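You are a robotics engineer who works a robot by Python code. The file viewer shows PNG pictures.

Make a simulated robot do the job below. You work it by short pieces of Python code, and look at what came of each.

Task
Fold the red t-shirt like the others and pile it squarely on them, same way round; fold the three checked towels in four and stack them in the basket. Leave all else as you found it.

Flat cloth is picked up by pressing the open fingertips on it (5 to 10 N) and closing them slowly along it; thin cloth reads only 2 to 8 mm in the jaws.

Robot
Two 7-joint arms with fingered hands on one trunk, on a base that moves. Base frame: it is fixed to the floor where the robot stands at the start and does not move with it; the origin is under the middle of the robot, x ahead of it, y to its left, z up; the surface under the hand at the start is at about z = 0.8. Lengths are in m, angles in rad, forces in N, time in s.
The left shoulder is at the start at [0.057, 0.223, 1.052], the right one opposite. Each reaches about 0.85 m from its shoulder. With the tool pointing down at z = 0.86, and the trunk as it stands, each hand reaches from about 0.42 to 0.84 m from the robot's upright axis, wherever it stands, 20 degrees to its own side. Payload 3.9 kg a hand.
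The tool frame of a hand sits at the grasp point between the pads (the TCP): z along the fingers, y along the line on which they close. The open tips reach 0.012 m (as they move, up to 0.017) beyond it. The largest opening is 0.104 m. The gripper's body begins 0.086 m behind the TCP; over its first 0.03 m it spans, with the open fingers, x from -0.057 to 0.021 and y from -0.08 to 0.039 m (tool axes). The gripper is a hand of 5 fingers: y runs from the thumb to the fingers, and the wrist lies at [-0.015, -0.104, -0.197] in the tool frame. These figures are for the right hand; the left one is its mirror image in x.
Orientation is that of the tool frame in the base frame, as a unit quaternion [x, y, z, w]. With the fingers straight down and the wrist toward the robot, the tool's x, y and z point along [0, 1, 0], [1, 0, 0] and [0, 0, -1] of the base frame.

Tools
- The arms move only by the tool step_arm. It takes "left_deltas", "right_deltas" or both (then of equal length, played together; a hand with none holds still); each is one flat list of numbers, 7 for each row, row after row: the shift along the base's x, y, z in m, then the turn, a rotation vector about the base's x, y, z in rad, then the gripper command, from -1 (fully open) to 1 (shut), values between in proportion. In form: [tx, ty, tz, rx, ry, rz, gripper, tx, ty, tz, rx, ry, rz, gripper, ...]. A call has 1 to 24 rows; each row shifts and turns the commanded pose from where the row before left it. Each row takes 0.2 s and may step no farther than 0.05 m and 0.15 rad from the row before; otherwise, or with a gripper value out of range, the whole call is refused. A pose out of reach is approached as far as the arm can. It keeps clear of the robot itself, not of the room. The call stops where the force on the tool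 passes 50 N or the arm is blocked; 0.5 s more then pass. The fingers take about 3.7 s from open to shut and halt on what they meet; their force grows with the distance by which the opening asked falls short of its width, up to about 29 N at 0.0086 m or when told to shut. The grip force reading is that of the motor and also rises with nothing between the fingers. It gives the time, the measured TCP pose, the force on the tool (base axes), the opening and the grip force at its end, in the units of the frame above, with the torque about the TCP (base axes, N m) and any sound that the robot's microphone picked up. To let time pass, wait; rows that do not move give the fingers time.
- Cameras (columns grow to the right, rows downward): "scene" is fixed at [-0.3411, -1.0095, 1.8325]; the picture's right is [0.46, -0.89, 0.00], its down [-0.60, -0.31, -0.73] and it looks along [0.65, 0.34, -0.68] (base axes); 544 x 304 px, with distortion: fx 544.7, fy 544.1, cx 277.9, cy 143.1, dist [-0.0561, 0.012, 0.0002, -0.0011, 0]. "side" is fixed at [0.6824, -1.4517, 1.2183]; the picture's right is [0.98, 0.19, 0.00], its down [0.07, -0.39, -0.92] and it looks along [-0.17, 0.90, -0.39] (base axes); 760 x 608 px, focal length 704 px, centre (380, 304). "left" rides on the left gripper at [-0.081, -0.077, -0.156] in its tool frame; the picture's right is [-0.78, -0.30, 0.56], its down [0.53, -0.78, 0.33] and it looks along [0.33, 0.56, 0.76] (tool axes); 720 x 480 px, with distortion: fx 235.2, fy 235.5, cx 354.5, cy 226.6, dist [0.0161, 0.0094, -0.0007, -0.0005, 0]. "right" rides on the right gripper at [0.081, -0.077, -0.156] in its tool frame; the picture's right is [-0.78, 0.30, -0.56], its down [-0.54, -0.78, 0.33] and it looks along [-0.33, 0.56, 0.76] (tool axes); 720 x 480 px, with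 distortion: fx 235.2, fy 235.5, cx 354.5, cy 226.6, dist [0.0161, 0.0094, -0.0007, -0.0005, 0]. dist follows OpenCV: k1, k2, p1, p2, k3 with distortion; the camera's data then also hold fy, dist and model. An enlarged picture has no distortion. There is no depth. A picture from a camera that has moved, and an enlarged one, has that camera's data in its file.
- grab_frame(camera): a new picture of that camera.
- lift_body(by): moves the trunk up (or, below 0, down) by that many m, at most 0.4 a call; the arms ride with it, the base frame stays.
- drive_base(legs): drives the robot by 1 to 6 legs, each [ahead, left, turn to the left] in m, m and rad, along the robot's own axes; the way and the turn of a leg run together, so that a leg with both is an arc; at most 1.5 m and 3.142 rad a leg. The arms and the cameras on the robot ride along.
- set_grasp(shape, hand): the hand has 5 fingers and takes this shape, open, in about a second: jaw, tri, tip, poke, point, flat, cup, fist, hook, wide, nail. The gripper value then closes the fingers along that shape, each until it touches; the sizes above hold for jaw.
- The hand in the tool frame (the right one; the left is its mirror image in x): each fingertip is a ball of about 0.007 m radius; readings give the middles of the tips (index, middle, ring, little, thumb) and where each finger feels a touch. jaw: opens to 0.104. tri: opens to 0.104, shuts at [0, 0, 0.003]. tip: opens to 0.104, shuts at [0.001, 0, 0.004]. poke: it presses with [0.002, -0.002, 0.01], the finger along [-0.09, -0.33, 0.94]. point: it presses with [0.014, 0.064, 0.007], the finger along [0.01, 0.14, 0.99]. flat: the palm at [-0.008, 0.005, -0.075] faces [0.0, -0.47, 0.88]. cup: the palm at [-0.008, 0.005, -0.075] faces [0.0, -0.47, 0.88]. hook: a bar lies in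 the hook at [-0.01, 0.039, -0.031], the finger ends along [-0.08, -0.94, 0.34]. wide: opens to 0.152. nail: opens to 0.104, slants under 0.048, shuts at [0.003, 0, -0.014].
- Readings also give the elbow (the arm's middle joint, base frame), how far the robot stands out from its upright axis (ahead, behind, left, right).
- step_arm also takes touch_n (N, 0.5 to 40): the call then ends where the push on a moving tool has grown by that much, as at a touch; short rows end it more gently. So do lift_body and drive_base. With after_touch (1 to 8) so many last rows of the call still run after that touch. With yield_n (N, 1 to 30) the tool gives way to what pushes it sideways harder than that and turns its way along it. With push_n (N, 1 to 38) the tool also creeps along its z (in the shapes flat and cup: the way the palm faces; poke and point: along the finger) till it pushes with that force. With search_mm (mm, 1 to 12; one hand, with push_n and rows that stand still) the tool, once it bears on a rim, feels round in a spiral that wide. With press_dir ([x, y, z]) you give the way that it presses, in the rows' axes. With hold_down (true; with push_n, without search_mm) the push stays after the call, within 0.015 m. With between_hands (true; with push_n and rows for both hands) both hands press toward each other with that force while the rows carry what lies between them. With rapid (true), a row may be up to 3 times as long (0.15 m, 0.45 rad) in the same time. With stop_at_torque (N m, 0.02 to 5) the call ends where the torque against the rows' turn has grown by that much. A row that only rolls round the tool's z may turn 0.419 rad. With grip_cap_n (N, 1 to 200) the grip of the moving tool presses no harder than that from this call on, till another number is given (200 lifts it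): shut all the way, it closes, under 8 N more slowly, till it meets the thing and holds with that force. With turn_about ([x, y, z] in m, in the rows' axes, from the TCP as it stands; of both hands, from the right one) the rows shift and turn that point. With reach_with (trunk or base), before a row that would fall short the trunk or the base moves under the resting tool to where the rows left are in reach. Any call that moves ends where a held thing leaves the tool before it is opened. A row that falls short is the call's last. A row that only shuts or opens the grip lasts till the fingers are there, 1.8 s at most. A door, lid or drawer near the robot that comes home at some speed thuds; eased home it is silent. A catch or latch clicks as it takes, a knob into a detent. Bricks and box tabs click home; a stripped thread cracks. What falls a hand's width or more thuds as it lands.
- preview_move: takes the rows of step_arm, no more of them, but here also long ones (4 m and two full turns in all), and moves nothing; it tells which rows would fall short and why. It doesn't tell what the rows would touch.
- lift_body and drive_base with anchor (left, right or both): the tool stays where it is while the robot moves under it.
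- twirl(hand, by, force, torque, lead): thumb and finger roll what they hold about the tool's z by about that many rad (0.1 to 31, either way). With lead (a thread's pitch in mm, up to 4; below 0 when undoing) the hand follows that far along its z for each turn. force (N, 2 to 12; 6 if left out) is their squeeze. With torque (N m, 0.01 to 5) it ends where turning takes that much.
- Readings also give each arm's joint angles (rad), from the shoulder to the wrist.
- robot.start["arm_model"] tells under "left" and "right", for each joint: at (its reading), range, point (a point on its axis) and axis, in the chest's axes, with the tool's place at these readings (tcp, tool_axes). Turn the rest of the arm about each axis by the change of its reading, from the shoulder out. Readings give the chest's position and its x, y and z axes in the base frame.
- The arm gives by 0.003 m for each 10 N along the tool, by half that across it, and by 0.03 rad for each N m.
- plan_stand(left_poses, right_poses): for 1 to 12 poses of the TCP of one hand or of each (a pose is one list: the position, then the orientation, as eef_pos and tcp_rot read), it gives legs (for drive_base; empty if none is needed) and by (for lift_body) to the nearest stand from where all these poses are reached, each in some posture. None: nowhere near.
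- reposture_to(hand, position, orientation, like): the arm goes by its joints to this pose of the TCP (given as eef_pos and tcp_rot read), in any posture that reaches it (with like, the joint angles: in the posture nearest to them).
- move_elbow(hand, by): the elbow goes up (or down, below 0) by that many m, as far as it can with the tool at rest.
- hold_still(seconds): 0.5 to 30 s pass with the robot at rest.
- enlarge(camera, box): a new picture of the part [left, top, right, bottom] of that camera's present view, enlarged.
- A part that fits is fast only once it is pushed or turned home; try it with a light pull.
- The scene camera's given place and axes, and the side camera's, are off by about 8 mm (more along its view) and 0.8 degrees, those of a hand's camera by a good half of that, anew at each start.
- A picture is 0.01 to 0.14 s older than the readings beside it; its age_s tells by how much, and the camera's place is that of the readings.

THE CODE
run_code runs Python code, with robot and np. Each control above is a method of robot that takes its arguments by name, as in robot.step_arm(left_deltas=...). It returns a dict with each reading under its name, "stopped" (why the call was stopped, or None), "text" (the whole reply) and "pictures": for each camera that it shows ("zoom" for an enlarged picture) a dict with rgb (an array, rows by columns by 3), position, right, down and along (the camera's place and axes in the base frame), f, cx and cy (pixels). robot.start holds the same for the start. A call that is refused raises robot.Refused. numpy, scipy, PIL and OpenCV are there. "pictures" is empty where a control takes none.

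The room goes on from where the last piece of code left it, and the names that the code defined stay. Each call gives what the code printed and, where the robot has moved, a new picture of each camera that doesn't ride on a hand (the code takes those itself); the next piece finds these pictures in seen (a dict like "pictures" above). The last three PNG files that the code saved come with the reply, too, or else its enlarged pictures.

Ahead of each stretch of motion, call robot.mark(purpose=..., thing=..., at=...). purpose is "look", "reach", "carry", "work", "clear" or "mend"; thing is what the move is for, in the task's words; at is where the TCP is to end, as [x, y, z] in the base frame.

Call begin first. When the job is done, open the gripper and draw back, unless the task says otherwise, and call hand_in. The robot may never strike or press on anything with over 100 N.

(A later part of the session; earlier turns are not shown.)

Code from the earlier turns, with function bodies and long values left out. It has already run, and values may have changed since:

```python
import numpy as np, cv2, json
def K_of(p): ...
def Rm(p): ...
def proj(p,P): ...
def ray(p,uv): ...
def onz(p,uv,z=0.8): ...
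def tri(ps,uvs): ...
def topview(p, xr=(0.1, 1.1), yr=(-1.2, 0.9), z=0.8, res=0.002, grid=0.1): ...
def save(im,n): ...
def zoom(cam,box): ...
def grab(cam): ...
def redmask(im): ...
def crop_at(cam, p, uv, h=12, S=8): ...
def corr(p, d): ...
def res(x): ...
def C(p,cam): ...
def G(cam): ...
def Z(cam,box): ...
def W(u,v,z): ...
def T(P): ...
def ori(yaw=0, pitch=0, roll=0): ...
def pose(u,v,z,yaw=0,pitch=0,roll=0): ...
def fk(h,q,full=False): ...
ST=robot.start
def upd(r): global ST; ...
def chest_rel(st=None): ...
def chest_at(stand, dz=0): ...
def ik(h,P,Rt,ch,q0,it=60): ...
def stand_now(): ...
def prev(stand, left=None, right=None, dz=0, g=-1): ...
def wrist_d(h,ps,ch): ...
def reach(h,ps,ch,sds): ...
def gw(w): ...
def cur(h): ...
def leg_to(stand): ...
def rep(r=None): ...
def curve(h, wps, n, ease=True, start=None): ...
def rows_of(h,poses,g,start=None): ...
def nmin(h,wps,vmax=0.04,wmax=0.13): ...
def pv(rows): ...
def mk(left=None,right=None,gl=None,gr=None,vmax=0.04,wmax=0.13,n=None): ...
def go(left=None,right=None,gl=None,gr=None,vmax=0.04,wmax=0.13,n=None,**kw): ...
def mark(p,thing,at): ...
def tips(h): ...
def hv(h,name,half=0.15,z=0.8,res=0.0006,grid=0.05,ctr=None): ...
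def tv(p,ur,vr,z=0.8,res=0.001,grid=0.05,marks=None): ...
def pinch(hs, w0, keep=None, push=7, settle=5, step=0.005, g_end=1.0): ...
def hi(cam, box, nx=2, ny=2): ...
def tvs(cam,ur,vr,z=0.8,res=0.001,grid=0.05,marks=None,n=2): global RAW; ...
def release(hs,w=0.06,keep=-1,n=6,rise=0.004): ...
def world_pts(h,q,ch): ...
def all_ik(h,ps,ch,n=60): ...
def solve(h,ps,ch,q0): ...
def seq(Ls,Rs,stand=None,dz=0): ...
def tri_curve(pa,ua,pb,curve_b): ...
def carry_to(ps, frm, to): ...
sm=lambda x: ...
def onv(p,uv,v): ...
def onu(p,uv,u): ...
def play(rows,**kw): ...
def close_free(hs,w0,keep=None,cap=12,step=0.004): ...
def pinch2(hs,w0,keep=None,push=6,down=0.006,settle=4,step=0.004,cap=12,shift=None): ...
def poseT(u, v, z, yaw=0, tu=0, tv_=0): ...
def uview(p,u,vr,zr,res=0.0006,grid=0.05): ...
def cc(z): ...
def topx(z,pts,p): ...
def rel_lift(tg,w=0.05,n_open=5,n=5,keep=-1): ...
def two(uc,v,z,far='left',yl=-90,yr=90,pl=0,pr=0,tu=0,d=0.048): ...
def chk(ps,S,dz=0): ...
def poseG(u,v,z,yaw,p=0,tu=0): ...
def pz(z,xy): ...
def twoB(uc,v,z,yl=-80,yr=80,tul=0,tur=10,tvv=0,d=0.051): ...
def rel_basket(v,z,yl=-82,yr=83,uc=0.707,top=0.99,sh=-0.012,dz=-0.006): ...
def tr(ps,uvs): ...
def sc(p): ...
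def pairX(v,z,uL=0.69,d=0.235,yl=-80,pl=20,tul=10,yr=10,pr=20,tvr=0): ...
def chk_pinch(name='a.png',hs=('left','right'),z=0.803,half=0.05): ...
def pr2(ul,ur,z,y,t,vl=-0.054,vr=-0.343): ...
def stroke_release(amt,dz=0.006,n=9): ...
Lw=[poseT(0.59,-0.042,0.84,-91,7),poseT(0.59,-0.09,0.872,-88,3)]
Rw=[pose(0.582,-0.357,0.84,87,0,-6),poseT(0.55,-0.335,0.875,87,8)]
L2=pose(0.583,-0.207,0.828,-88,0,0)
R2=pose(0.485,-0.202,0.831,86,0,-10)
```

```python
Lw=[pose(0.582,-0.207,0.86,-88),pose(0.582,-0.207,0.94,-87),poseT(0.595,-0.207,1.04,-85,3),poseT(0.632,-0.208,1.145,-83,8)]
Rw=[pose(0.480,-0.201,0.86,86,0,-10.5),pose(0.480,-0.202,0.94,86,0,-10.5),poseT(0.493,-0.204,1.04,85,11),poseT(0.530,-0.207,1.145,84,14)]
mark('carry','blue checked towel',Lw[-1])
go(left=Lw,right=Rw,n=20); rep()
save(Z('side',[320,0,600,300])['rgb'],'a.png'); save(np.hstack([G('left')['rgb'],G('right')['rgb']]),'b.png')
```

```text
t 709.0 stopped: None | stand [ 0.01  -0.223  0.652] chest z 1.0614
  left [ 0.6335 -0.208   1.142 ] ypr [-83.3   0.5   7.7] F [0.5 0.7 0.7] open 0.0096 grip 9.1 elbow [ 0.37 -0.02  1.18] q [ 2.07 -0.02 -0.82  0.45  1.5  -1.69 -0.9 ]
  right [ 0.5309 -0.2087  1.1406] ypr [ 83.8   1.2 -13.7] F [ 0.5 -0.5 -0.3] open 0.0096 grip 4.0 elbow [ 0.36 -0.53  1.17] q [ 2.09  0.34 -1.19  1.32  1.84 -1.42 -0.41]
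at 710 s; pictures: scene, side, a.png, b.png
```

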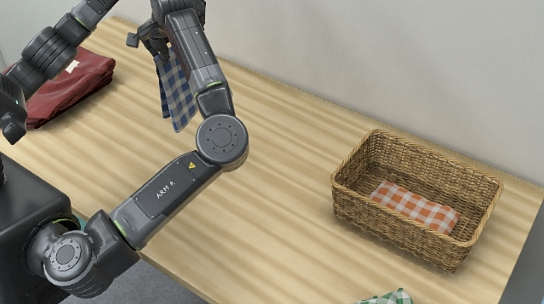

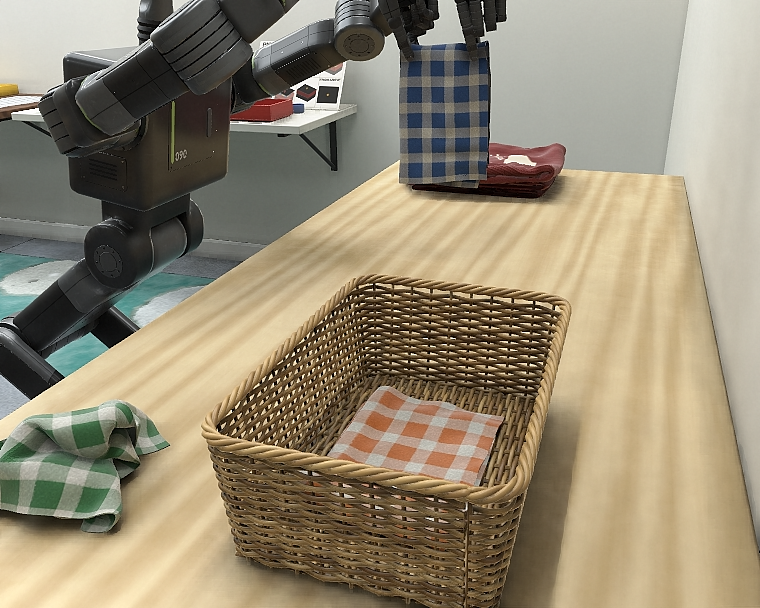

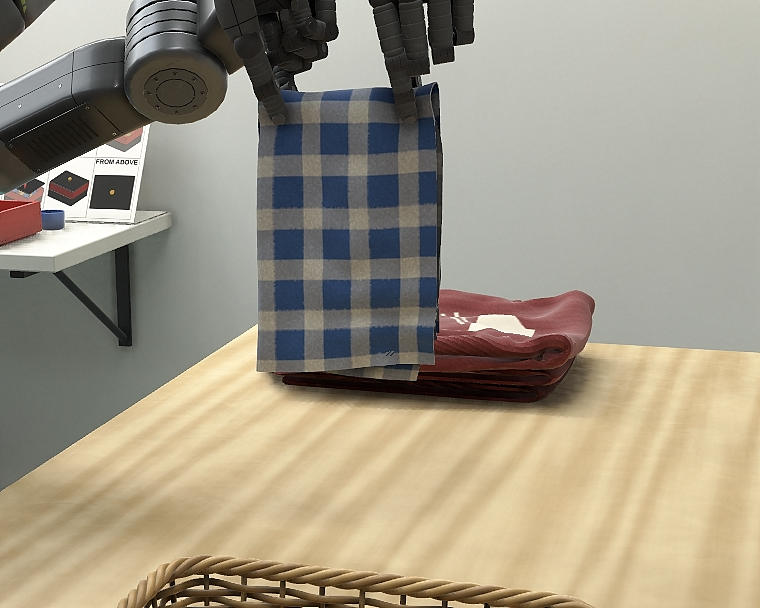

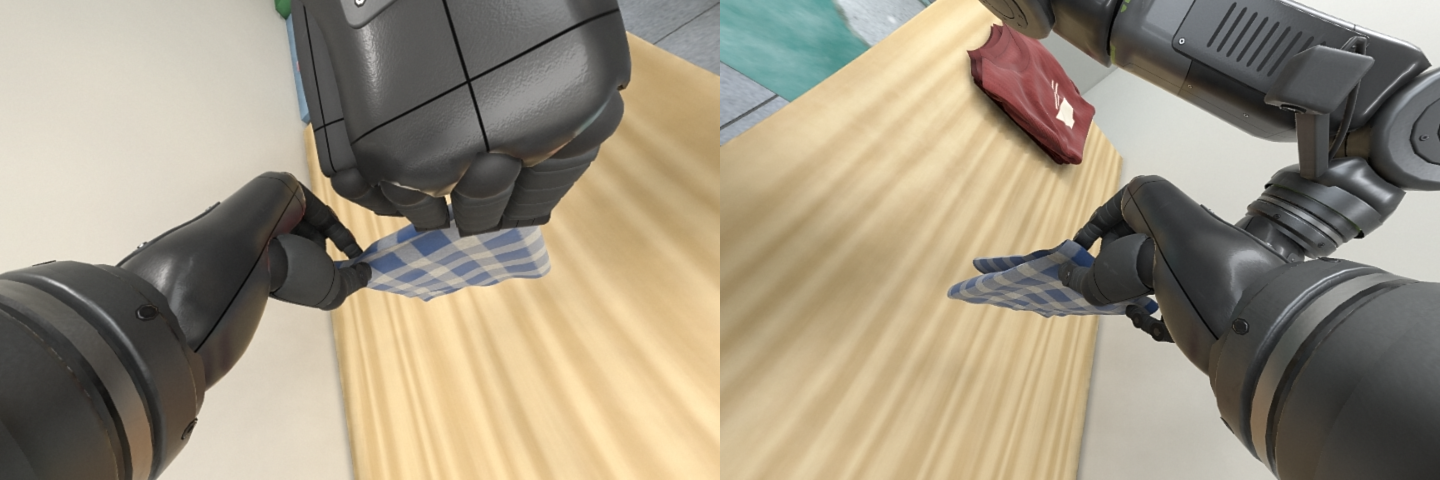

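```python
zs=Z('side',[320,0,600,300]); pr=G('right')
print(tr([zs,pr],[(257,371),(228,293)]))
def onv(p,uv,v):
    r=T(ray(p,uv)[0]); o=T(p['position']); return o+r*(v-o[1])/r[1]
print(onv(zs,(416,380),-0.215), onv(zs,(257,371),-0.235))
psd=G('side'); print('rim',onv(psd,(372,275),-0.635),onv(psd,(540,292),-0.635))
```

```text
(array([ 0.5186, -0.227 ,  0.9344]), array([1.6, 1.2]))
[ 0.65135177 -0.215       0.93285686] [ 0.52253121 -0.235       0.93697174]
rim [ 0.61739199 -0.635       0.9286222 ] [ 0.8065867  -0.635       0.92973454]
at 710 s; pictures: 1479_zoom.png
```

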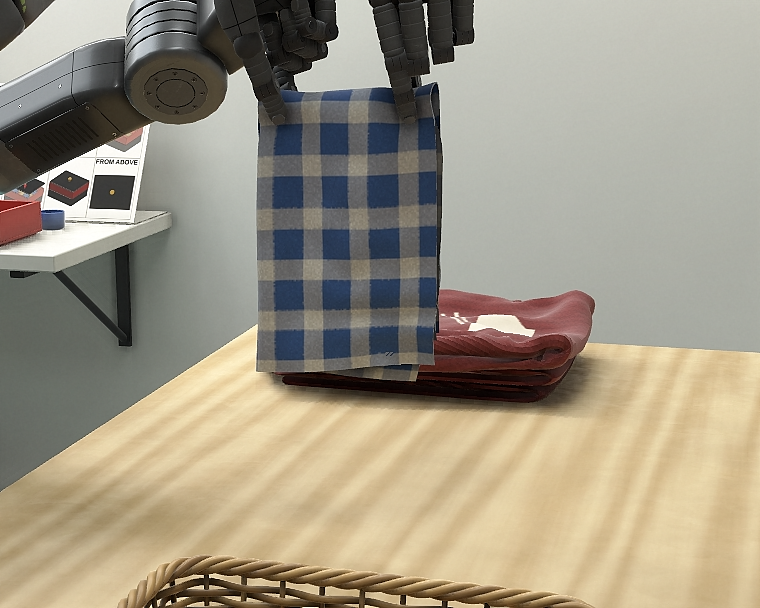

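```python
mark('carry','blue checked towel',W(0.748,-0.715,1.165))
upd(robot.lift_body(by=0.025)); rep()
upd(robot.drive_base(legs=[leg_to((0.122,-0.735,0))])); rep()
pl=G('left'); pr=G('right'); psd=G('side')
save(np.hstack([pl['rgb'],pr['rgb']]),'b.png'); save(Z('side',[300,40,600,500])['rgb'],'a.png')
```

```text
t 710.8 stopped: None | stand [ 0.01  -0.223  0.652] chest z 1.0869
  left [ 0.6353 -0.2086  1.165 ] ypr [-83.2   0.7   7.5] F [0.8 1.6 0.8] open 0.0096 grip 8.4 elbow [ 0.34 -0.05  1.22] q [ 2.09 -0.14 -0.33  0.18  1.   -1.71 -1.06]
  right [ 0.5329 -0.2087  1.1643] ypr [ 84.    1.4 -13.5] F [ 0.6 -0.5 -0.3] open 0.0086 grip 3.7 elbow [ 0.37 -0.49  1.14] q [ 1.82  0.18 -0.74  1.28  1.47 -1.71 -0.42]
t 714.6 stopped: None | stand [ 0.109 -0.726  0.193] chest z 1.087
  left [ 0.7389 -0.7172  1.1669] ypr [-83.3   0.7   7.7] F [0.6 0.6 1.1] open 0.0096 grip 8.8 elbow [ 0.45 -0.56  1.22] q [ 2.09 -0.14 -0.34  0.18  1.   -1.71 -1.06]
  right [ 0.6358 -0.7174  1.1658] ypr [ 84.    1.4 -13.7] F [ 0.7 -0.5 -0.3] open 0.0092 grip 4.4 elbow [ 0.48 -0.99  1.14] q [ 1.82  0.18 -0.75  1.29  1.47 -1.71 -0.42]
at 717 s; pictures: scene, side, b.png, a.png
```

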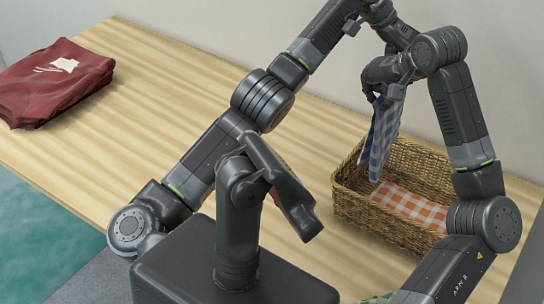

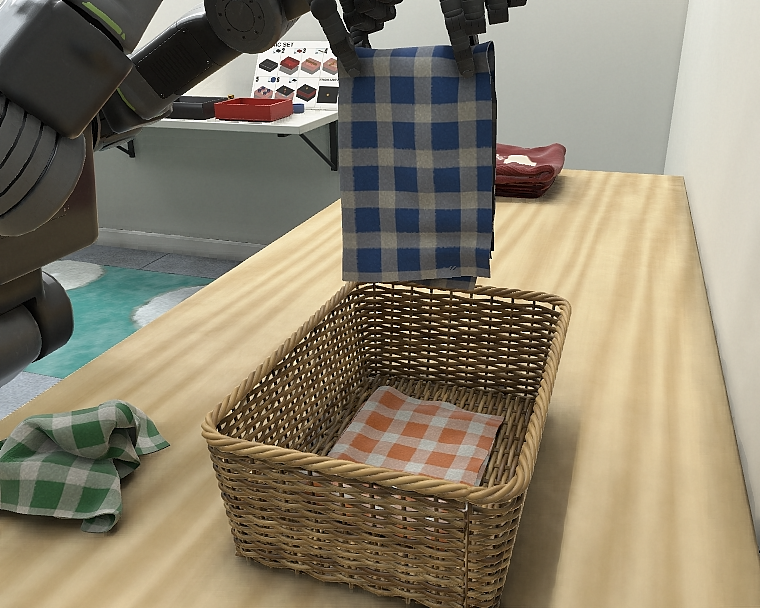

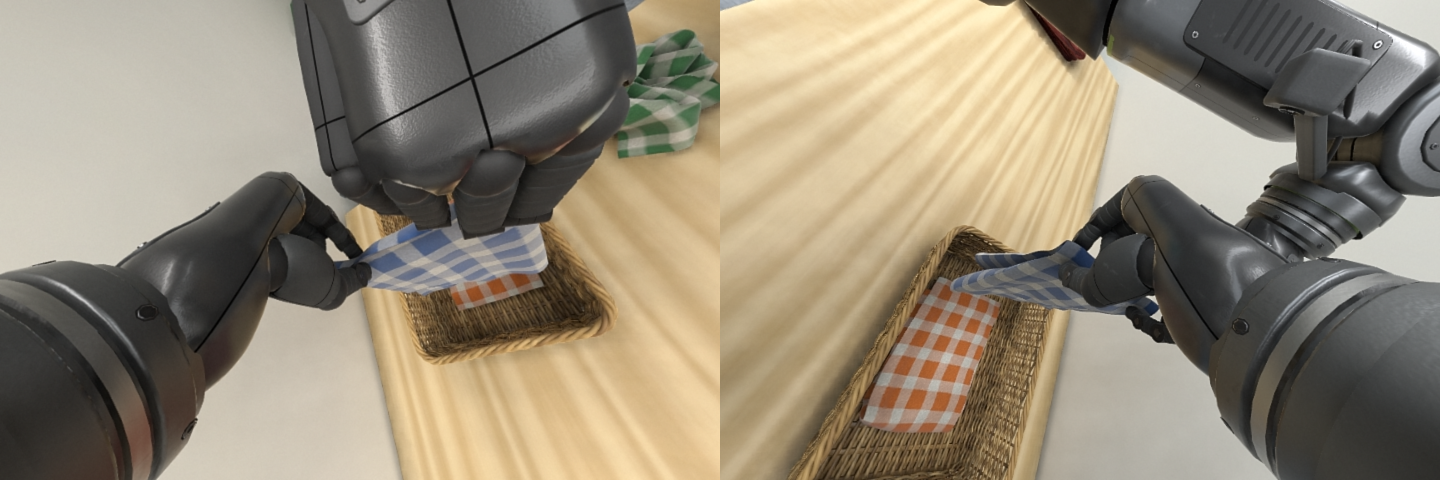

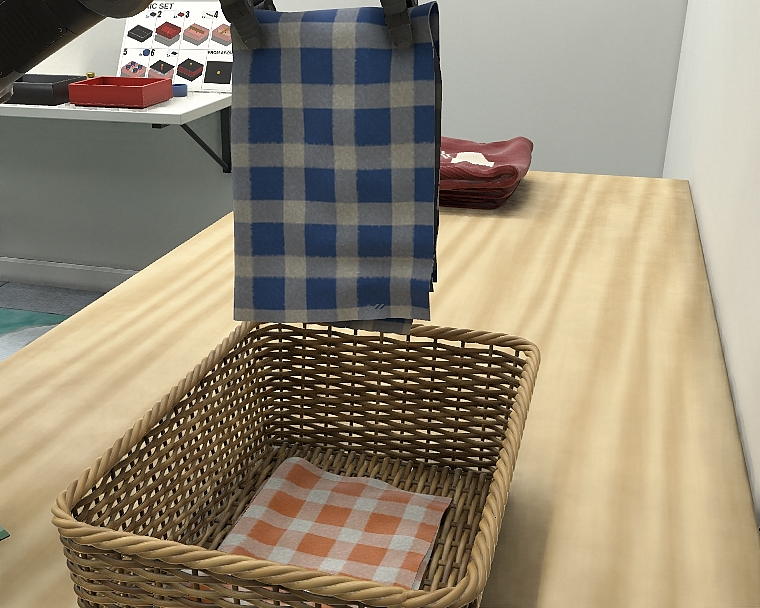

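```python
wps=[twoB(0.700,-0.708,1.10,-82,83,9,13),twoB(0.707,-0.702,1.033,-82,83,8,11),twoB(0.707,-0.74,1.003,-82,83,8,9),twoB(0.707,-0.79,0.95,-82,83,8,8)]
w2=[twoB(0.707,-0.835,0.902,-82,83,8,6),twoB(0.707,-0.866,0.862,-82,83,8,5),twoB(0.707,-0.878,0.855,-82,83,8,5)]
rows=mk([w[0] for w in wps+w2],[w[1] for w in wps+w2],n=24); print(pv(rows))
```

```text
[]
at 718 s; pictures: scene, side
```

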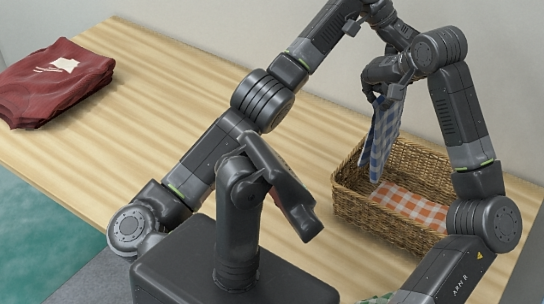

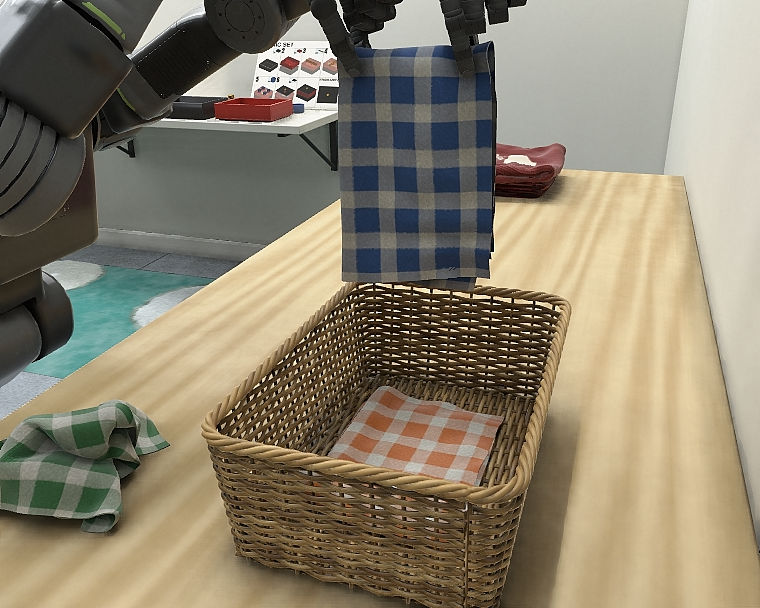

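```python
mark('carry','blue checked towel',w2[1][0])
go(left=[w[0] for w in wps],right=[w[1] for w in wps],n=17); rep()
pl=G('left'); pr=G('right')
save(Z('side',[250,200,600,500])['rgb'],'a.png'); save(np.hstack([pl['rgb'],pr['rgb']]),'b.png'); save(tv(pl,(0.6,0.84),(-0.86,-0.62),0.825,0.0004),'c.png')
```

```text
t 722.6 stopped: None | stand [ 0.109 -0.726  0.193] chest z 1.0867
  left [ 0.757  -0.7889  0.9495] ypr [-82.    1.1   8. ] F [0.8 0.6 1.2] open 0.0096 grip 8.9 elbow [ 0.48 -0.53  1.05] q [ 1.58 -0.02 -0.9   0.76  1.36 -1.35 -0.82]
  right [ 0.6556 -0.7888  0.9502] ypr [82.9  1.1 -7.8] F [ 0.2 -0.5 -0.1] open 0.0092 grip 4.1 elbow [ 0.45 -1.08  0.99] q [ 1.36  0.46 -0.82  1.56  1.44 -1.49 -0.56]
at 723 s; pictures: scene, side, a.png, b.png, c.png
```

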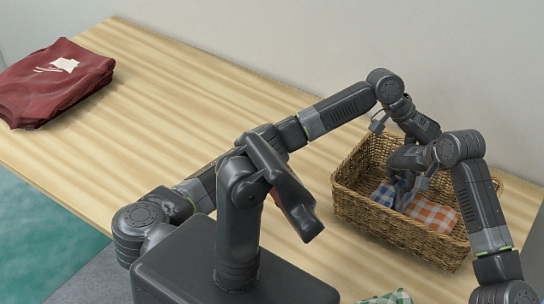

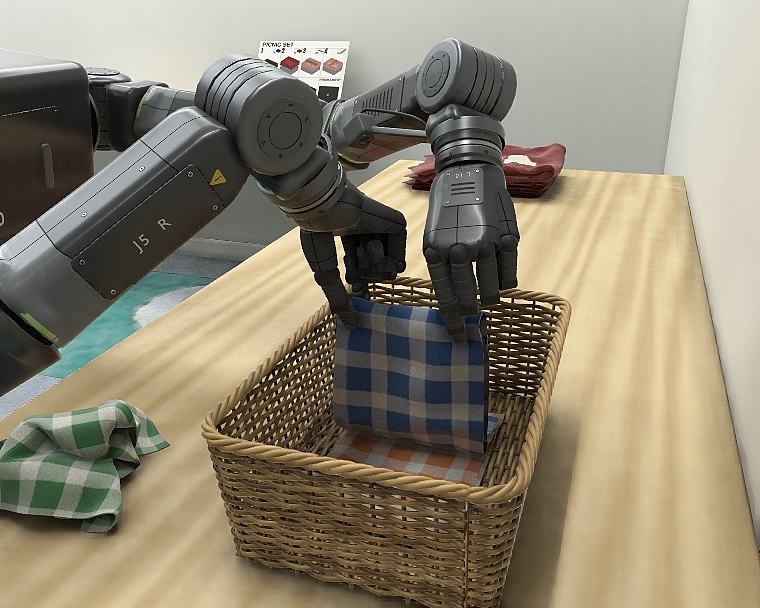

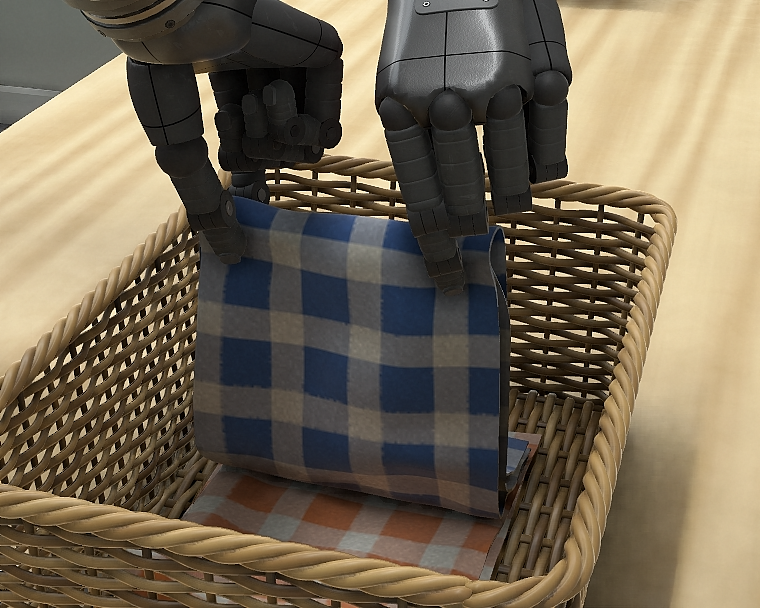

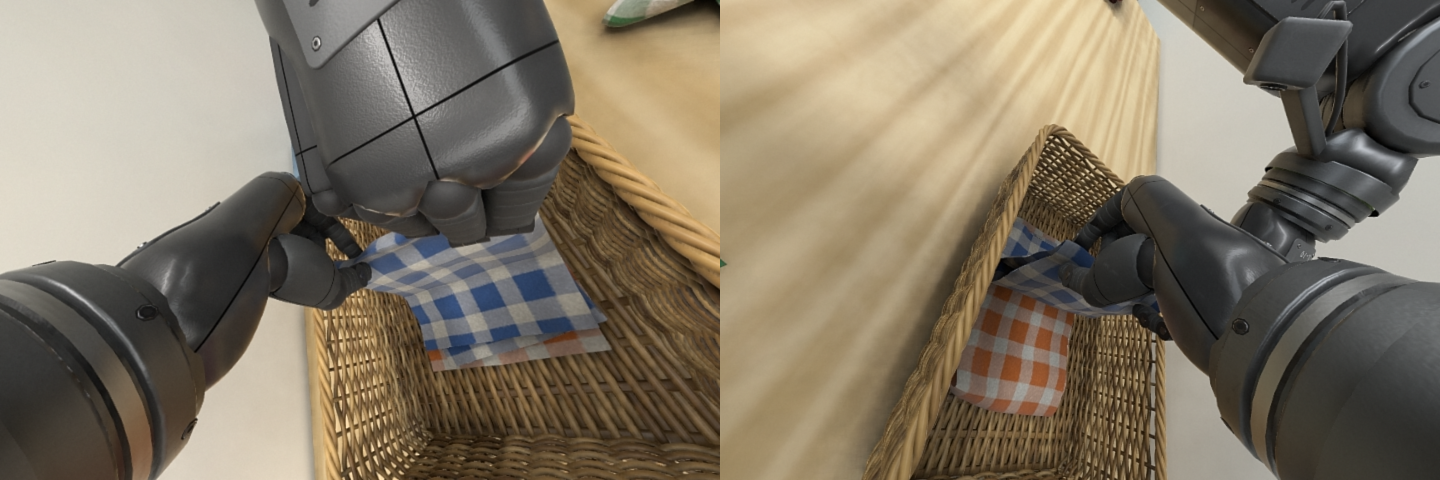

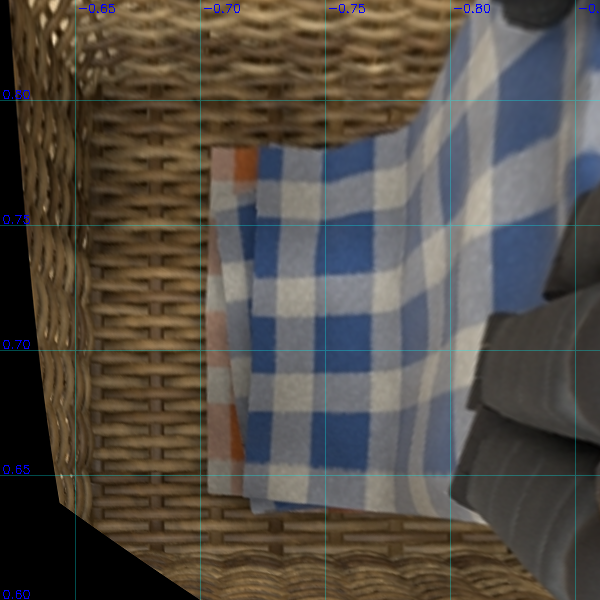

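```python
w2=[twoB(0.707,-0.838,0.902,-82,83,8,6),twoB(0.707,-0.871,0.860,-82,83,8,5)]
go(left=[w[0] for w in w2],right=[w[1] for w in w2],n=8,touch_n=5); rep()
pl=G('left'); save(pl['rgb'],'a.png')
if ST['stopped'] is None:
    mark('clear','blue checked towel',poseT(0.72,-0.80,1.0,-58,20))
    a=twoB(0.707,-0.880,0.856,-82,83,8,5)
    go(left=[a[0]],right=[a[1]],gl=gw(0.05),gr=gw(0.05),n=7,touch_n=5); rep()
    pl=G('left'); save(pl['rgb'],'b.png')
```

```text
t 728.4 stopped: None | stand [ 0.109 -0.726  0.193] chest z 1.0874
  left [ 0.7577 -0.871   0.8601] ypr [-82.    1.1   8. ] F [0.2 0.5 1.1] open 0.0096 grip 8.5 elbow [ 0.47 -0.61  1.06] q [ 1.61 -0.26 -1.32  0.36  1.74 -1.05 -0.99]
  right [ 0.6563 -0.8707  0.86  ] ypr [83.4  0.4 -5.1] F [ 0.5 -0.5  0.1] open 0.0092 grip 4.1 elbow [ 0.4  -1.13  0.95] q [ 1.16  0.62 -0.79  1.53  1.49 -1.43 -0.79]
t 731.1 stopped: None | stand [ 0.109 -0.726  0.193] chest z 1.0877
  left [ 0.757  -0.8788  0.8558] ypr [-82.1   1.    7.8] F [0.8 1.2 1.3] open 0.0505 grip 0.1 elbow [ 0.46 -0.63  1.06] q [ 1.62 -0.34 -1.33  0.2   1.79 -1.06 -1.07]
  right [ 0.656  -0.8804  0.8562] ypr [82.9  0.9 -4.9] F [ 0.3 -0.7  0.1] open 0.0492 grip 0.1 elbow [ 0.4  -1.13  0.95] q [ 1.14  0.64 -0.78  1.53  1.5  -1.43 -0.81]
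at 731 s; pictures: scene, side, a.png, b.png
```

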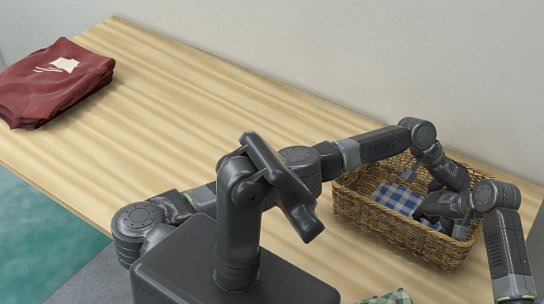

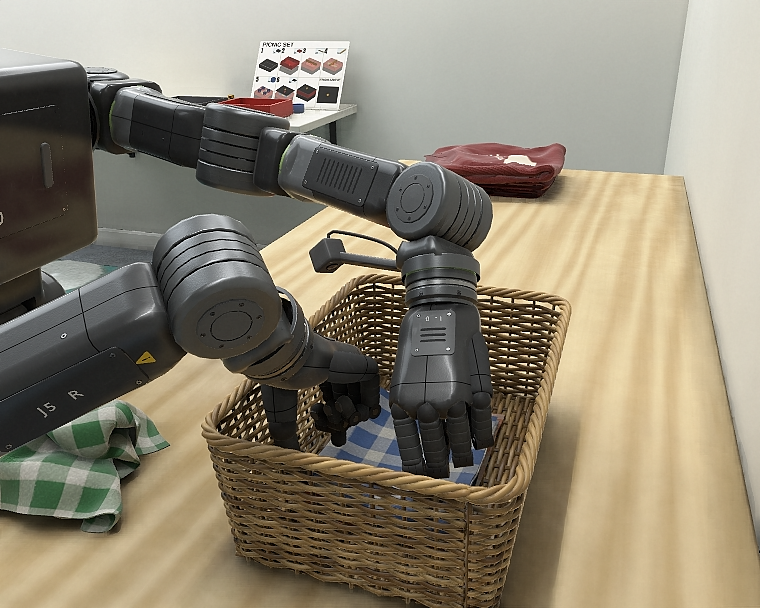

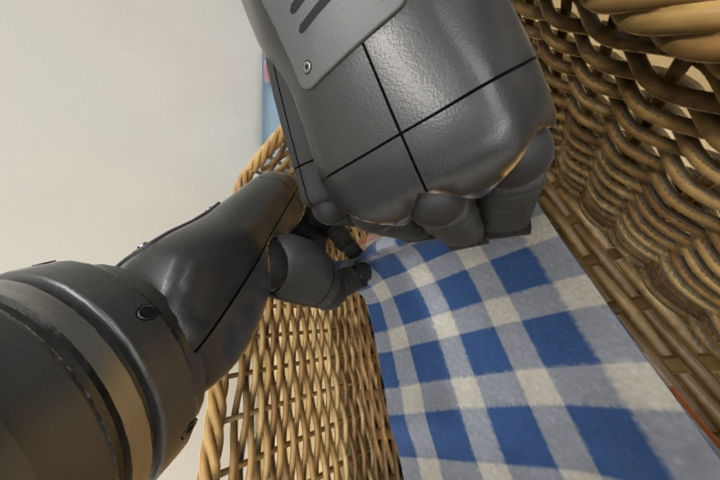

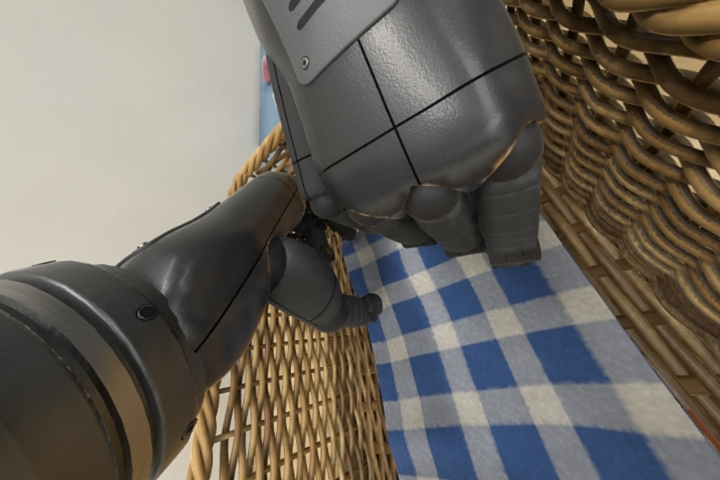

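```python
Lw=[poseT(0.755,-0.878,0.89,-78,13),poseT(0.745,-0.85,0.95,-70,18),poseT(0.72,-0.80,1.0,-58,20)]
Rw=[poseT(0.655,-0.883,0.89,81,7),poseT(0.648,-0.879,0.95,78,10),poseT(0.61,-0.89,1.0,66,12)]
go(left=Lw,right=Rw,gl=gw(0.04),gr=gw(0.04),n=9); rep()
pl=G('left'); pr=G('right')
save(np.hstack([tv(pl,(0.58,0.86),(-0.98,-0.62),0.835,0.0006),tv(pr,(0.58,0.86),(-0.98,-0.62),0.835,0.0006)]),'a.png'); zs=Z('side',[0,380,200,545]); save(zs['rgb'],'b.png'); save(np.hstack([pl['rgb'],pr['rgb']]),'c.png')
```

```text
t 733.4 stopped: None | stand [ 0.109 -0.726  0.193] chest z 1.087
  left [ 0.7193 -0.8004  1.0009] ypr [-59.5  10.4  17.2] F [0.8 0.3 1.3] open 0.0399 grip 0.0 elbow [ 0.47 -0.43  1.14] q [ 1.89  0.28 -1.56  1.43  1.31 -0.88  0.19]
  right [ 0.6099 -0.8905  0.9997] ypr [ 66.2   4.7 -11.1] F [ 0.4 -0.5 -0.2] open 0.0413 grip 0.1 elbow [ 0.38 -1.18  1.  ] q [ 1.3   0.8  -0.67  1.92  1.46 -1.48 -0.26]
at 733 s; pictures: scene, side, a.png, b.png, c.png
```

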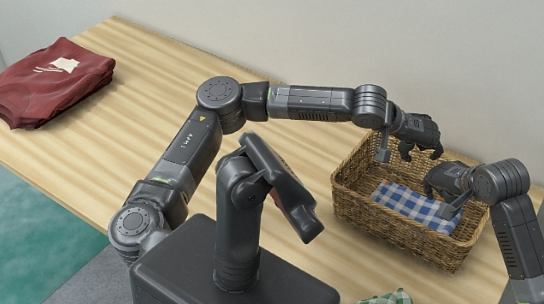

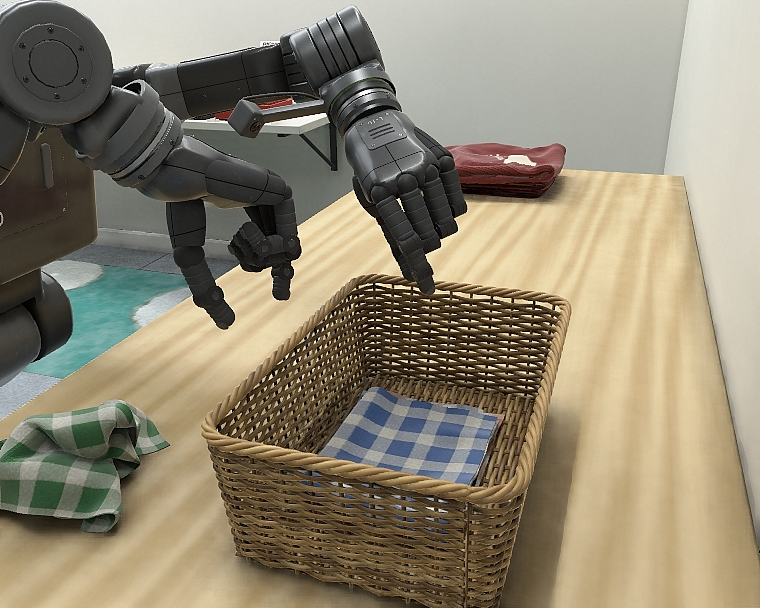

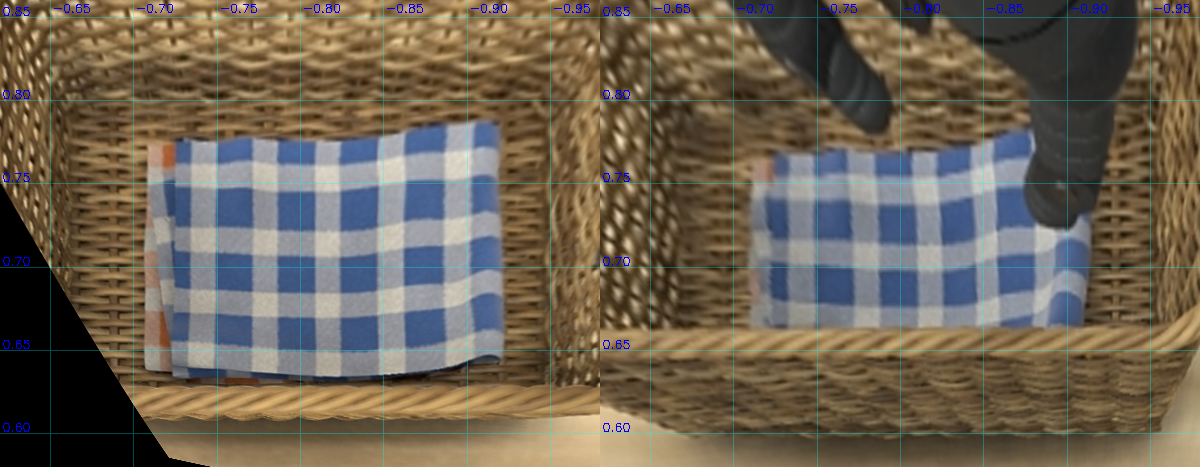

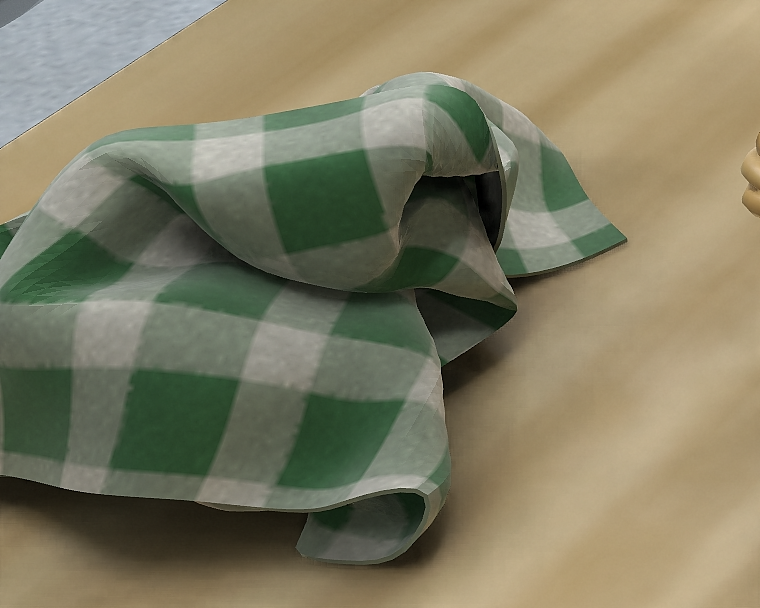

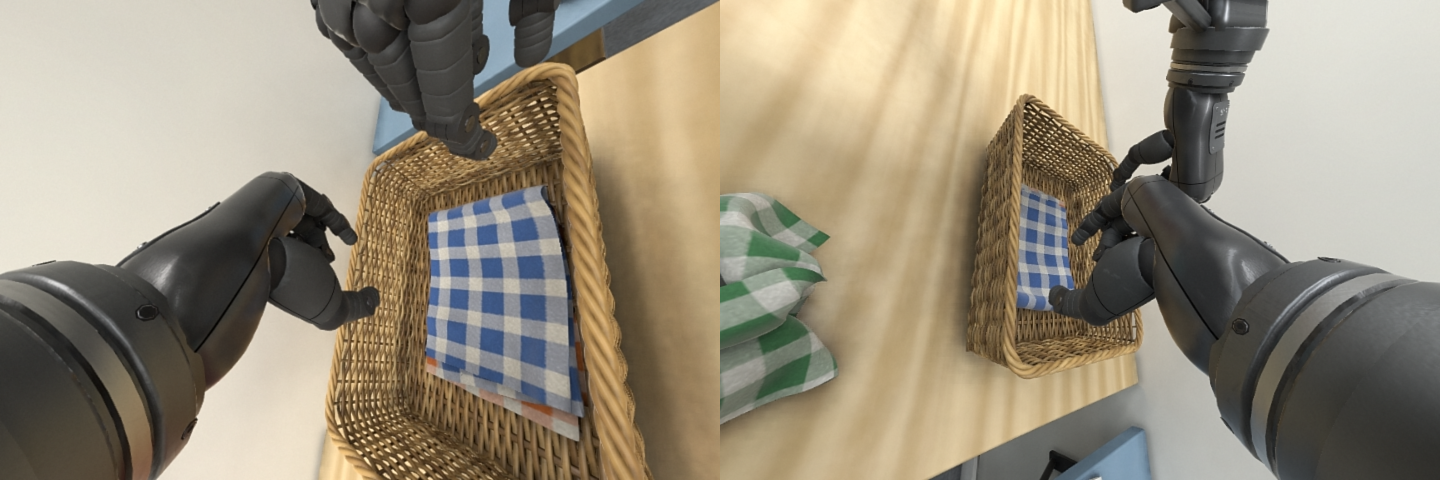

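```python
mark('reach','green checked towel',W(0.46,-0.93,1.0))
upd(robot.drive_base(legs=[leg_to((-0.04,-0.77,0))])); rep()
pl=G('left'); pr=G('right')
save(np.hstack([tv(pl,(0.24,0.56),(-1.06,-0.76),0.812,0.0005),tv(pr,(0.24,0.56),(-1.06,-0.76),0.812,0.0005)]),'a.png'); save(np.hstack([pl['rgb'],pr['rgb']]),'c.png')
```

```text
t 735.5 stopped: None | stand [-0.042 -0.772 -0.036] chest z 1.087
  left [ 0.5697 -0.8438  1.0005] ypr [-59.4  10.4  17.1] F [0.7 0.7 1.2] open 0.0399 grip 0.2 elbow [ 0.32 -0.48  1.14] q [ 1.89  0.27 -1.56  1.43  1.31 -0.88  0.18]
  right [ 0.4598 -0.9338  0.9994] ypr [ 66.5   4.8 -11.1] F [ 0.6 -0.3  0.1] open 0.0416 grip 0.1 elbow [ 0.23 -1.22  1.  ] q [ 1.3   0.8  -0.67  1.92  1.46 -1.48 -0.26]
at 735 s; pictures: scene, side, a.png, c.png
```

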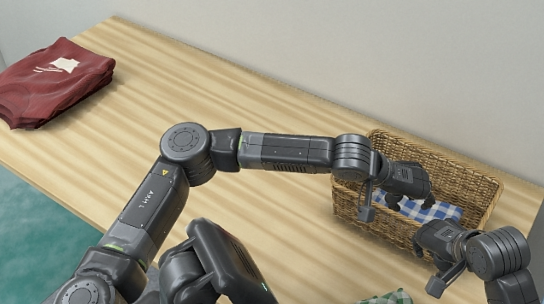

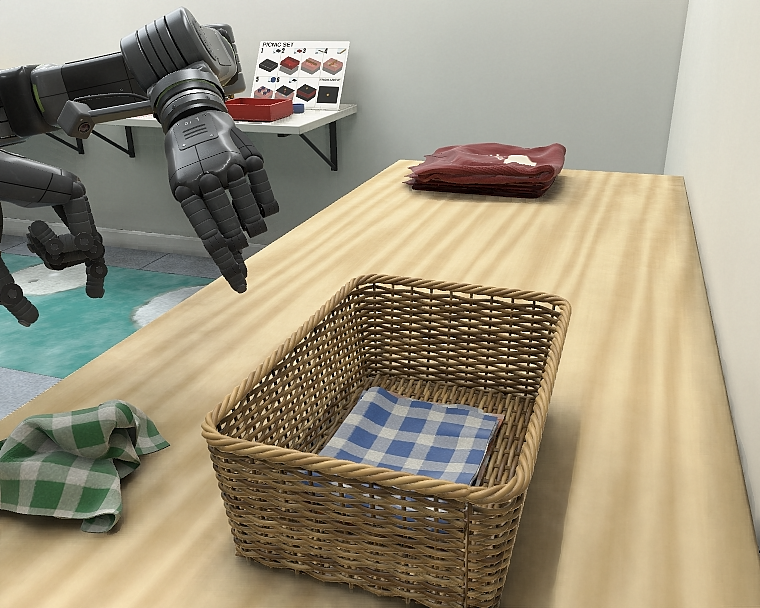

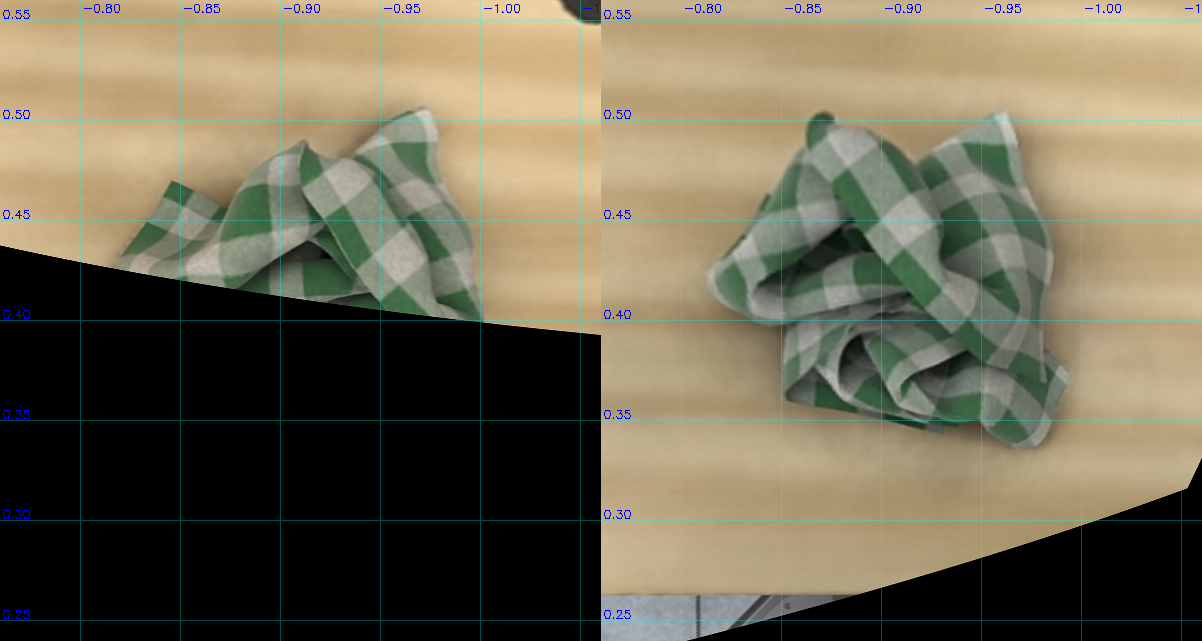

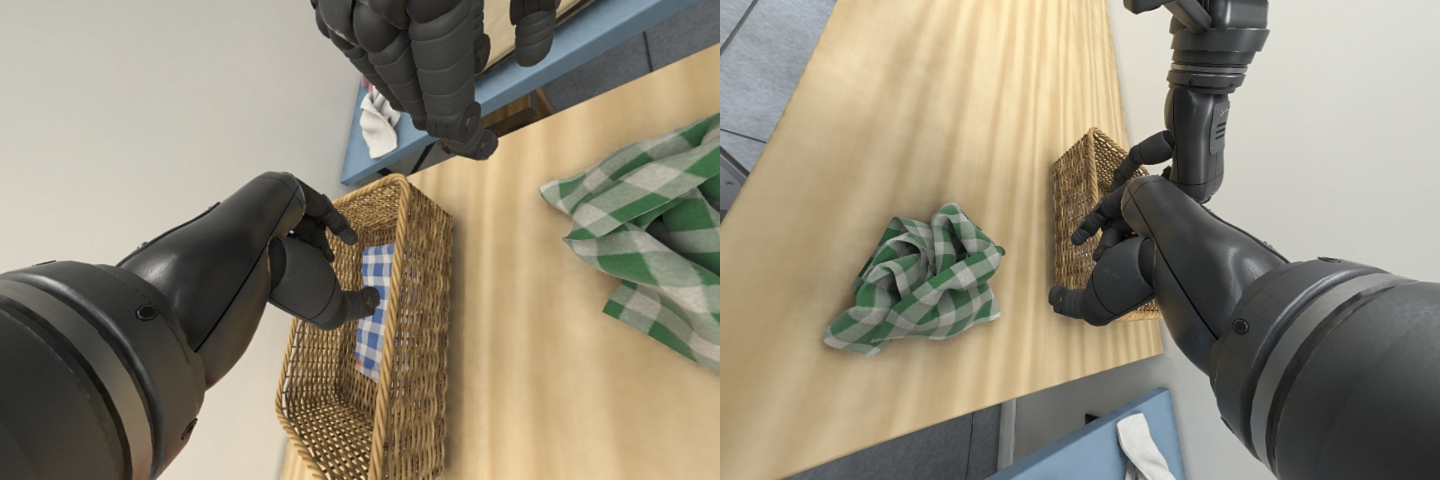

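```python
zr=Z('right',[90,190,300,370]); save(cv2.resize(zr['rgb'],None,fx=1.6,fy=1.6,interpolation=cv2.INTER_CUBIC),'a.png')
zl=Z('left',[520,100,720,390]); save(cv2.resize(zl['rgb'],None,fx=1.4,fy=1.4,interpolation=cv2.INTER_CUBIC),'b.png')
zc=Z('scene',[345,270,425,304]); save(cv2.resize(zc['rgb'],None,fx=1.6,fy=1.6,interpolation=cv2.INTER_CUBIC),'c.png')
```

```text
at 735 s; pictures: a.png, b.png, c.png
```

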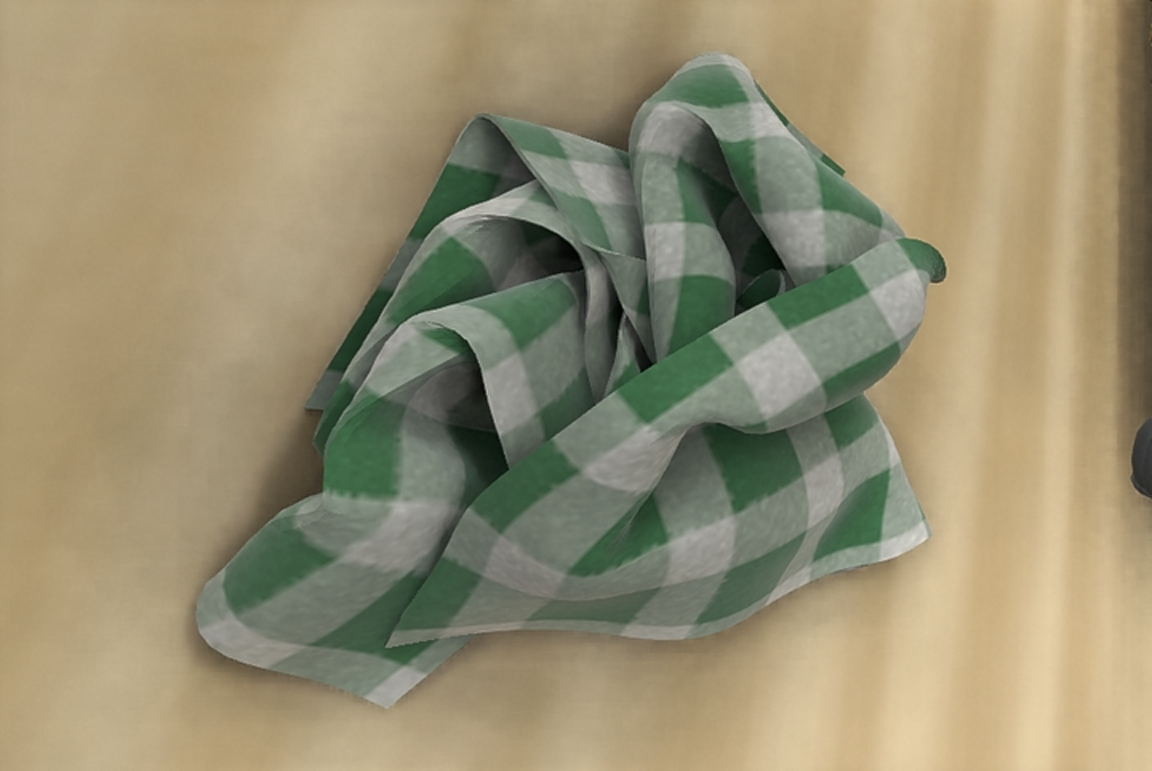

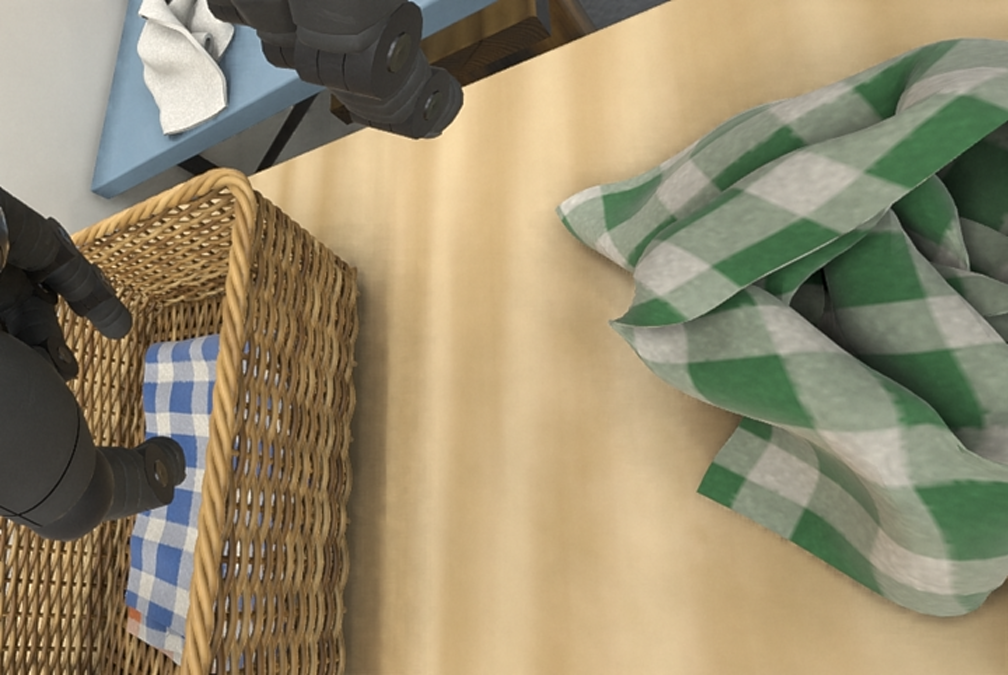

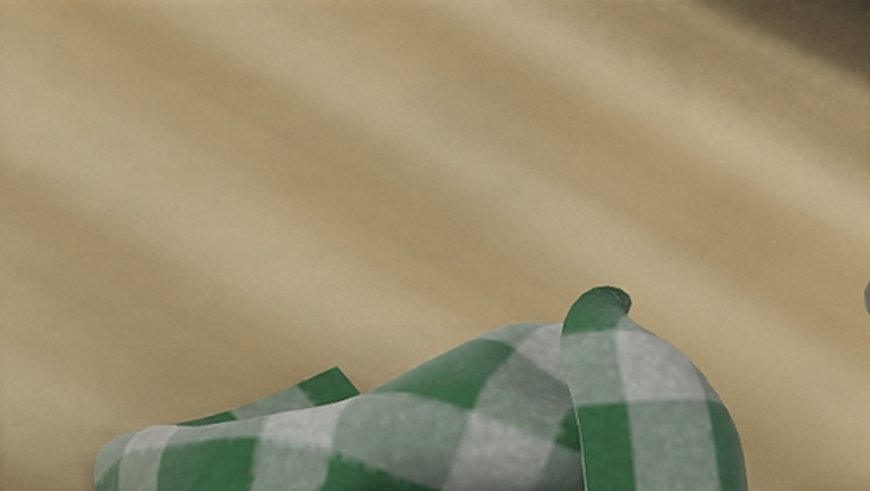

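```python
zr1=zr; zl1=zl
mark('reach','green checked towel',W(0.385,-0.975,0.84))
go(left=[poseT(0.47,-0.80,0.96,-88,6)],right=[poseT(0.39,-0.98,0.90,100,4)],gl=gw(0.036),gr=gw(0.028),n=9); rep()
pl=G('left'); pr=G('right')
save(np.hstack([pl['rgb'],pr['rgb']]),'c.png')
zr=Z('right',[230,160,450,360]); save(cv2.resize(zr['rgb'],None,fx=1.5,fy=1.5,interpolation=cv2.INTER_CUBIC),'a.png')
```

```text
t 738.3 stopped: None | stand [-0.042 -0.772 -0.036] chest z 1.088
  left [ 0.4711 -0.801   0.9604] ypr [-87.8   0.3   6.2] F [0.3 0.3 1.2] open 0.038 grip 0.1 elbow [ 0.31 -0.43  1.11] q [ 1.77  0.41 -1.44  1.53  1.82 -1.1  -0.47]
  right [ 0.3901 -0.9792  0.9001] ypr [100.   -0.5  -4.1] F [ 0.4 -0.6  0.1] open 0.0287 grip 0.1 elbow [ 0.19 -1.24  0.97] q [ 1.06  0.9  -0.65  1.86  1.79 -1.61 -0.92]
at 738 s; pictures: scene, side, c.png, a.png
```

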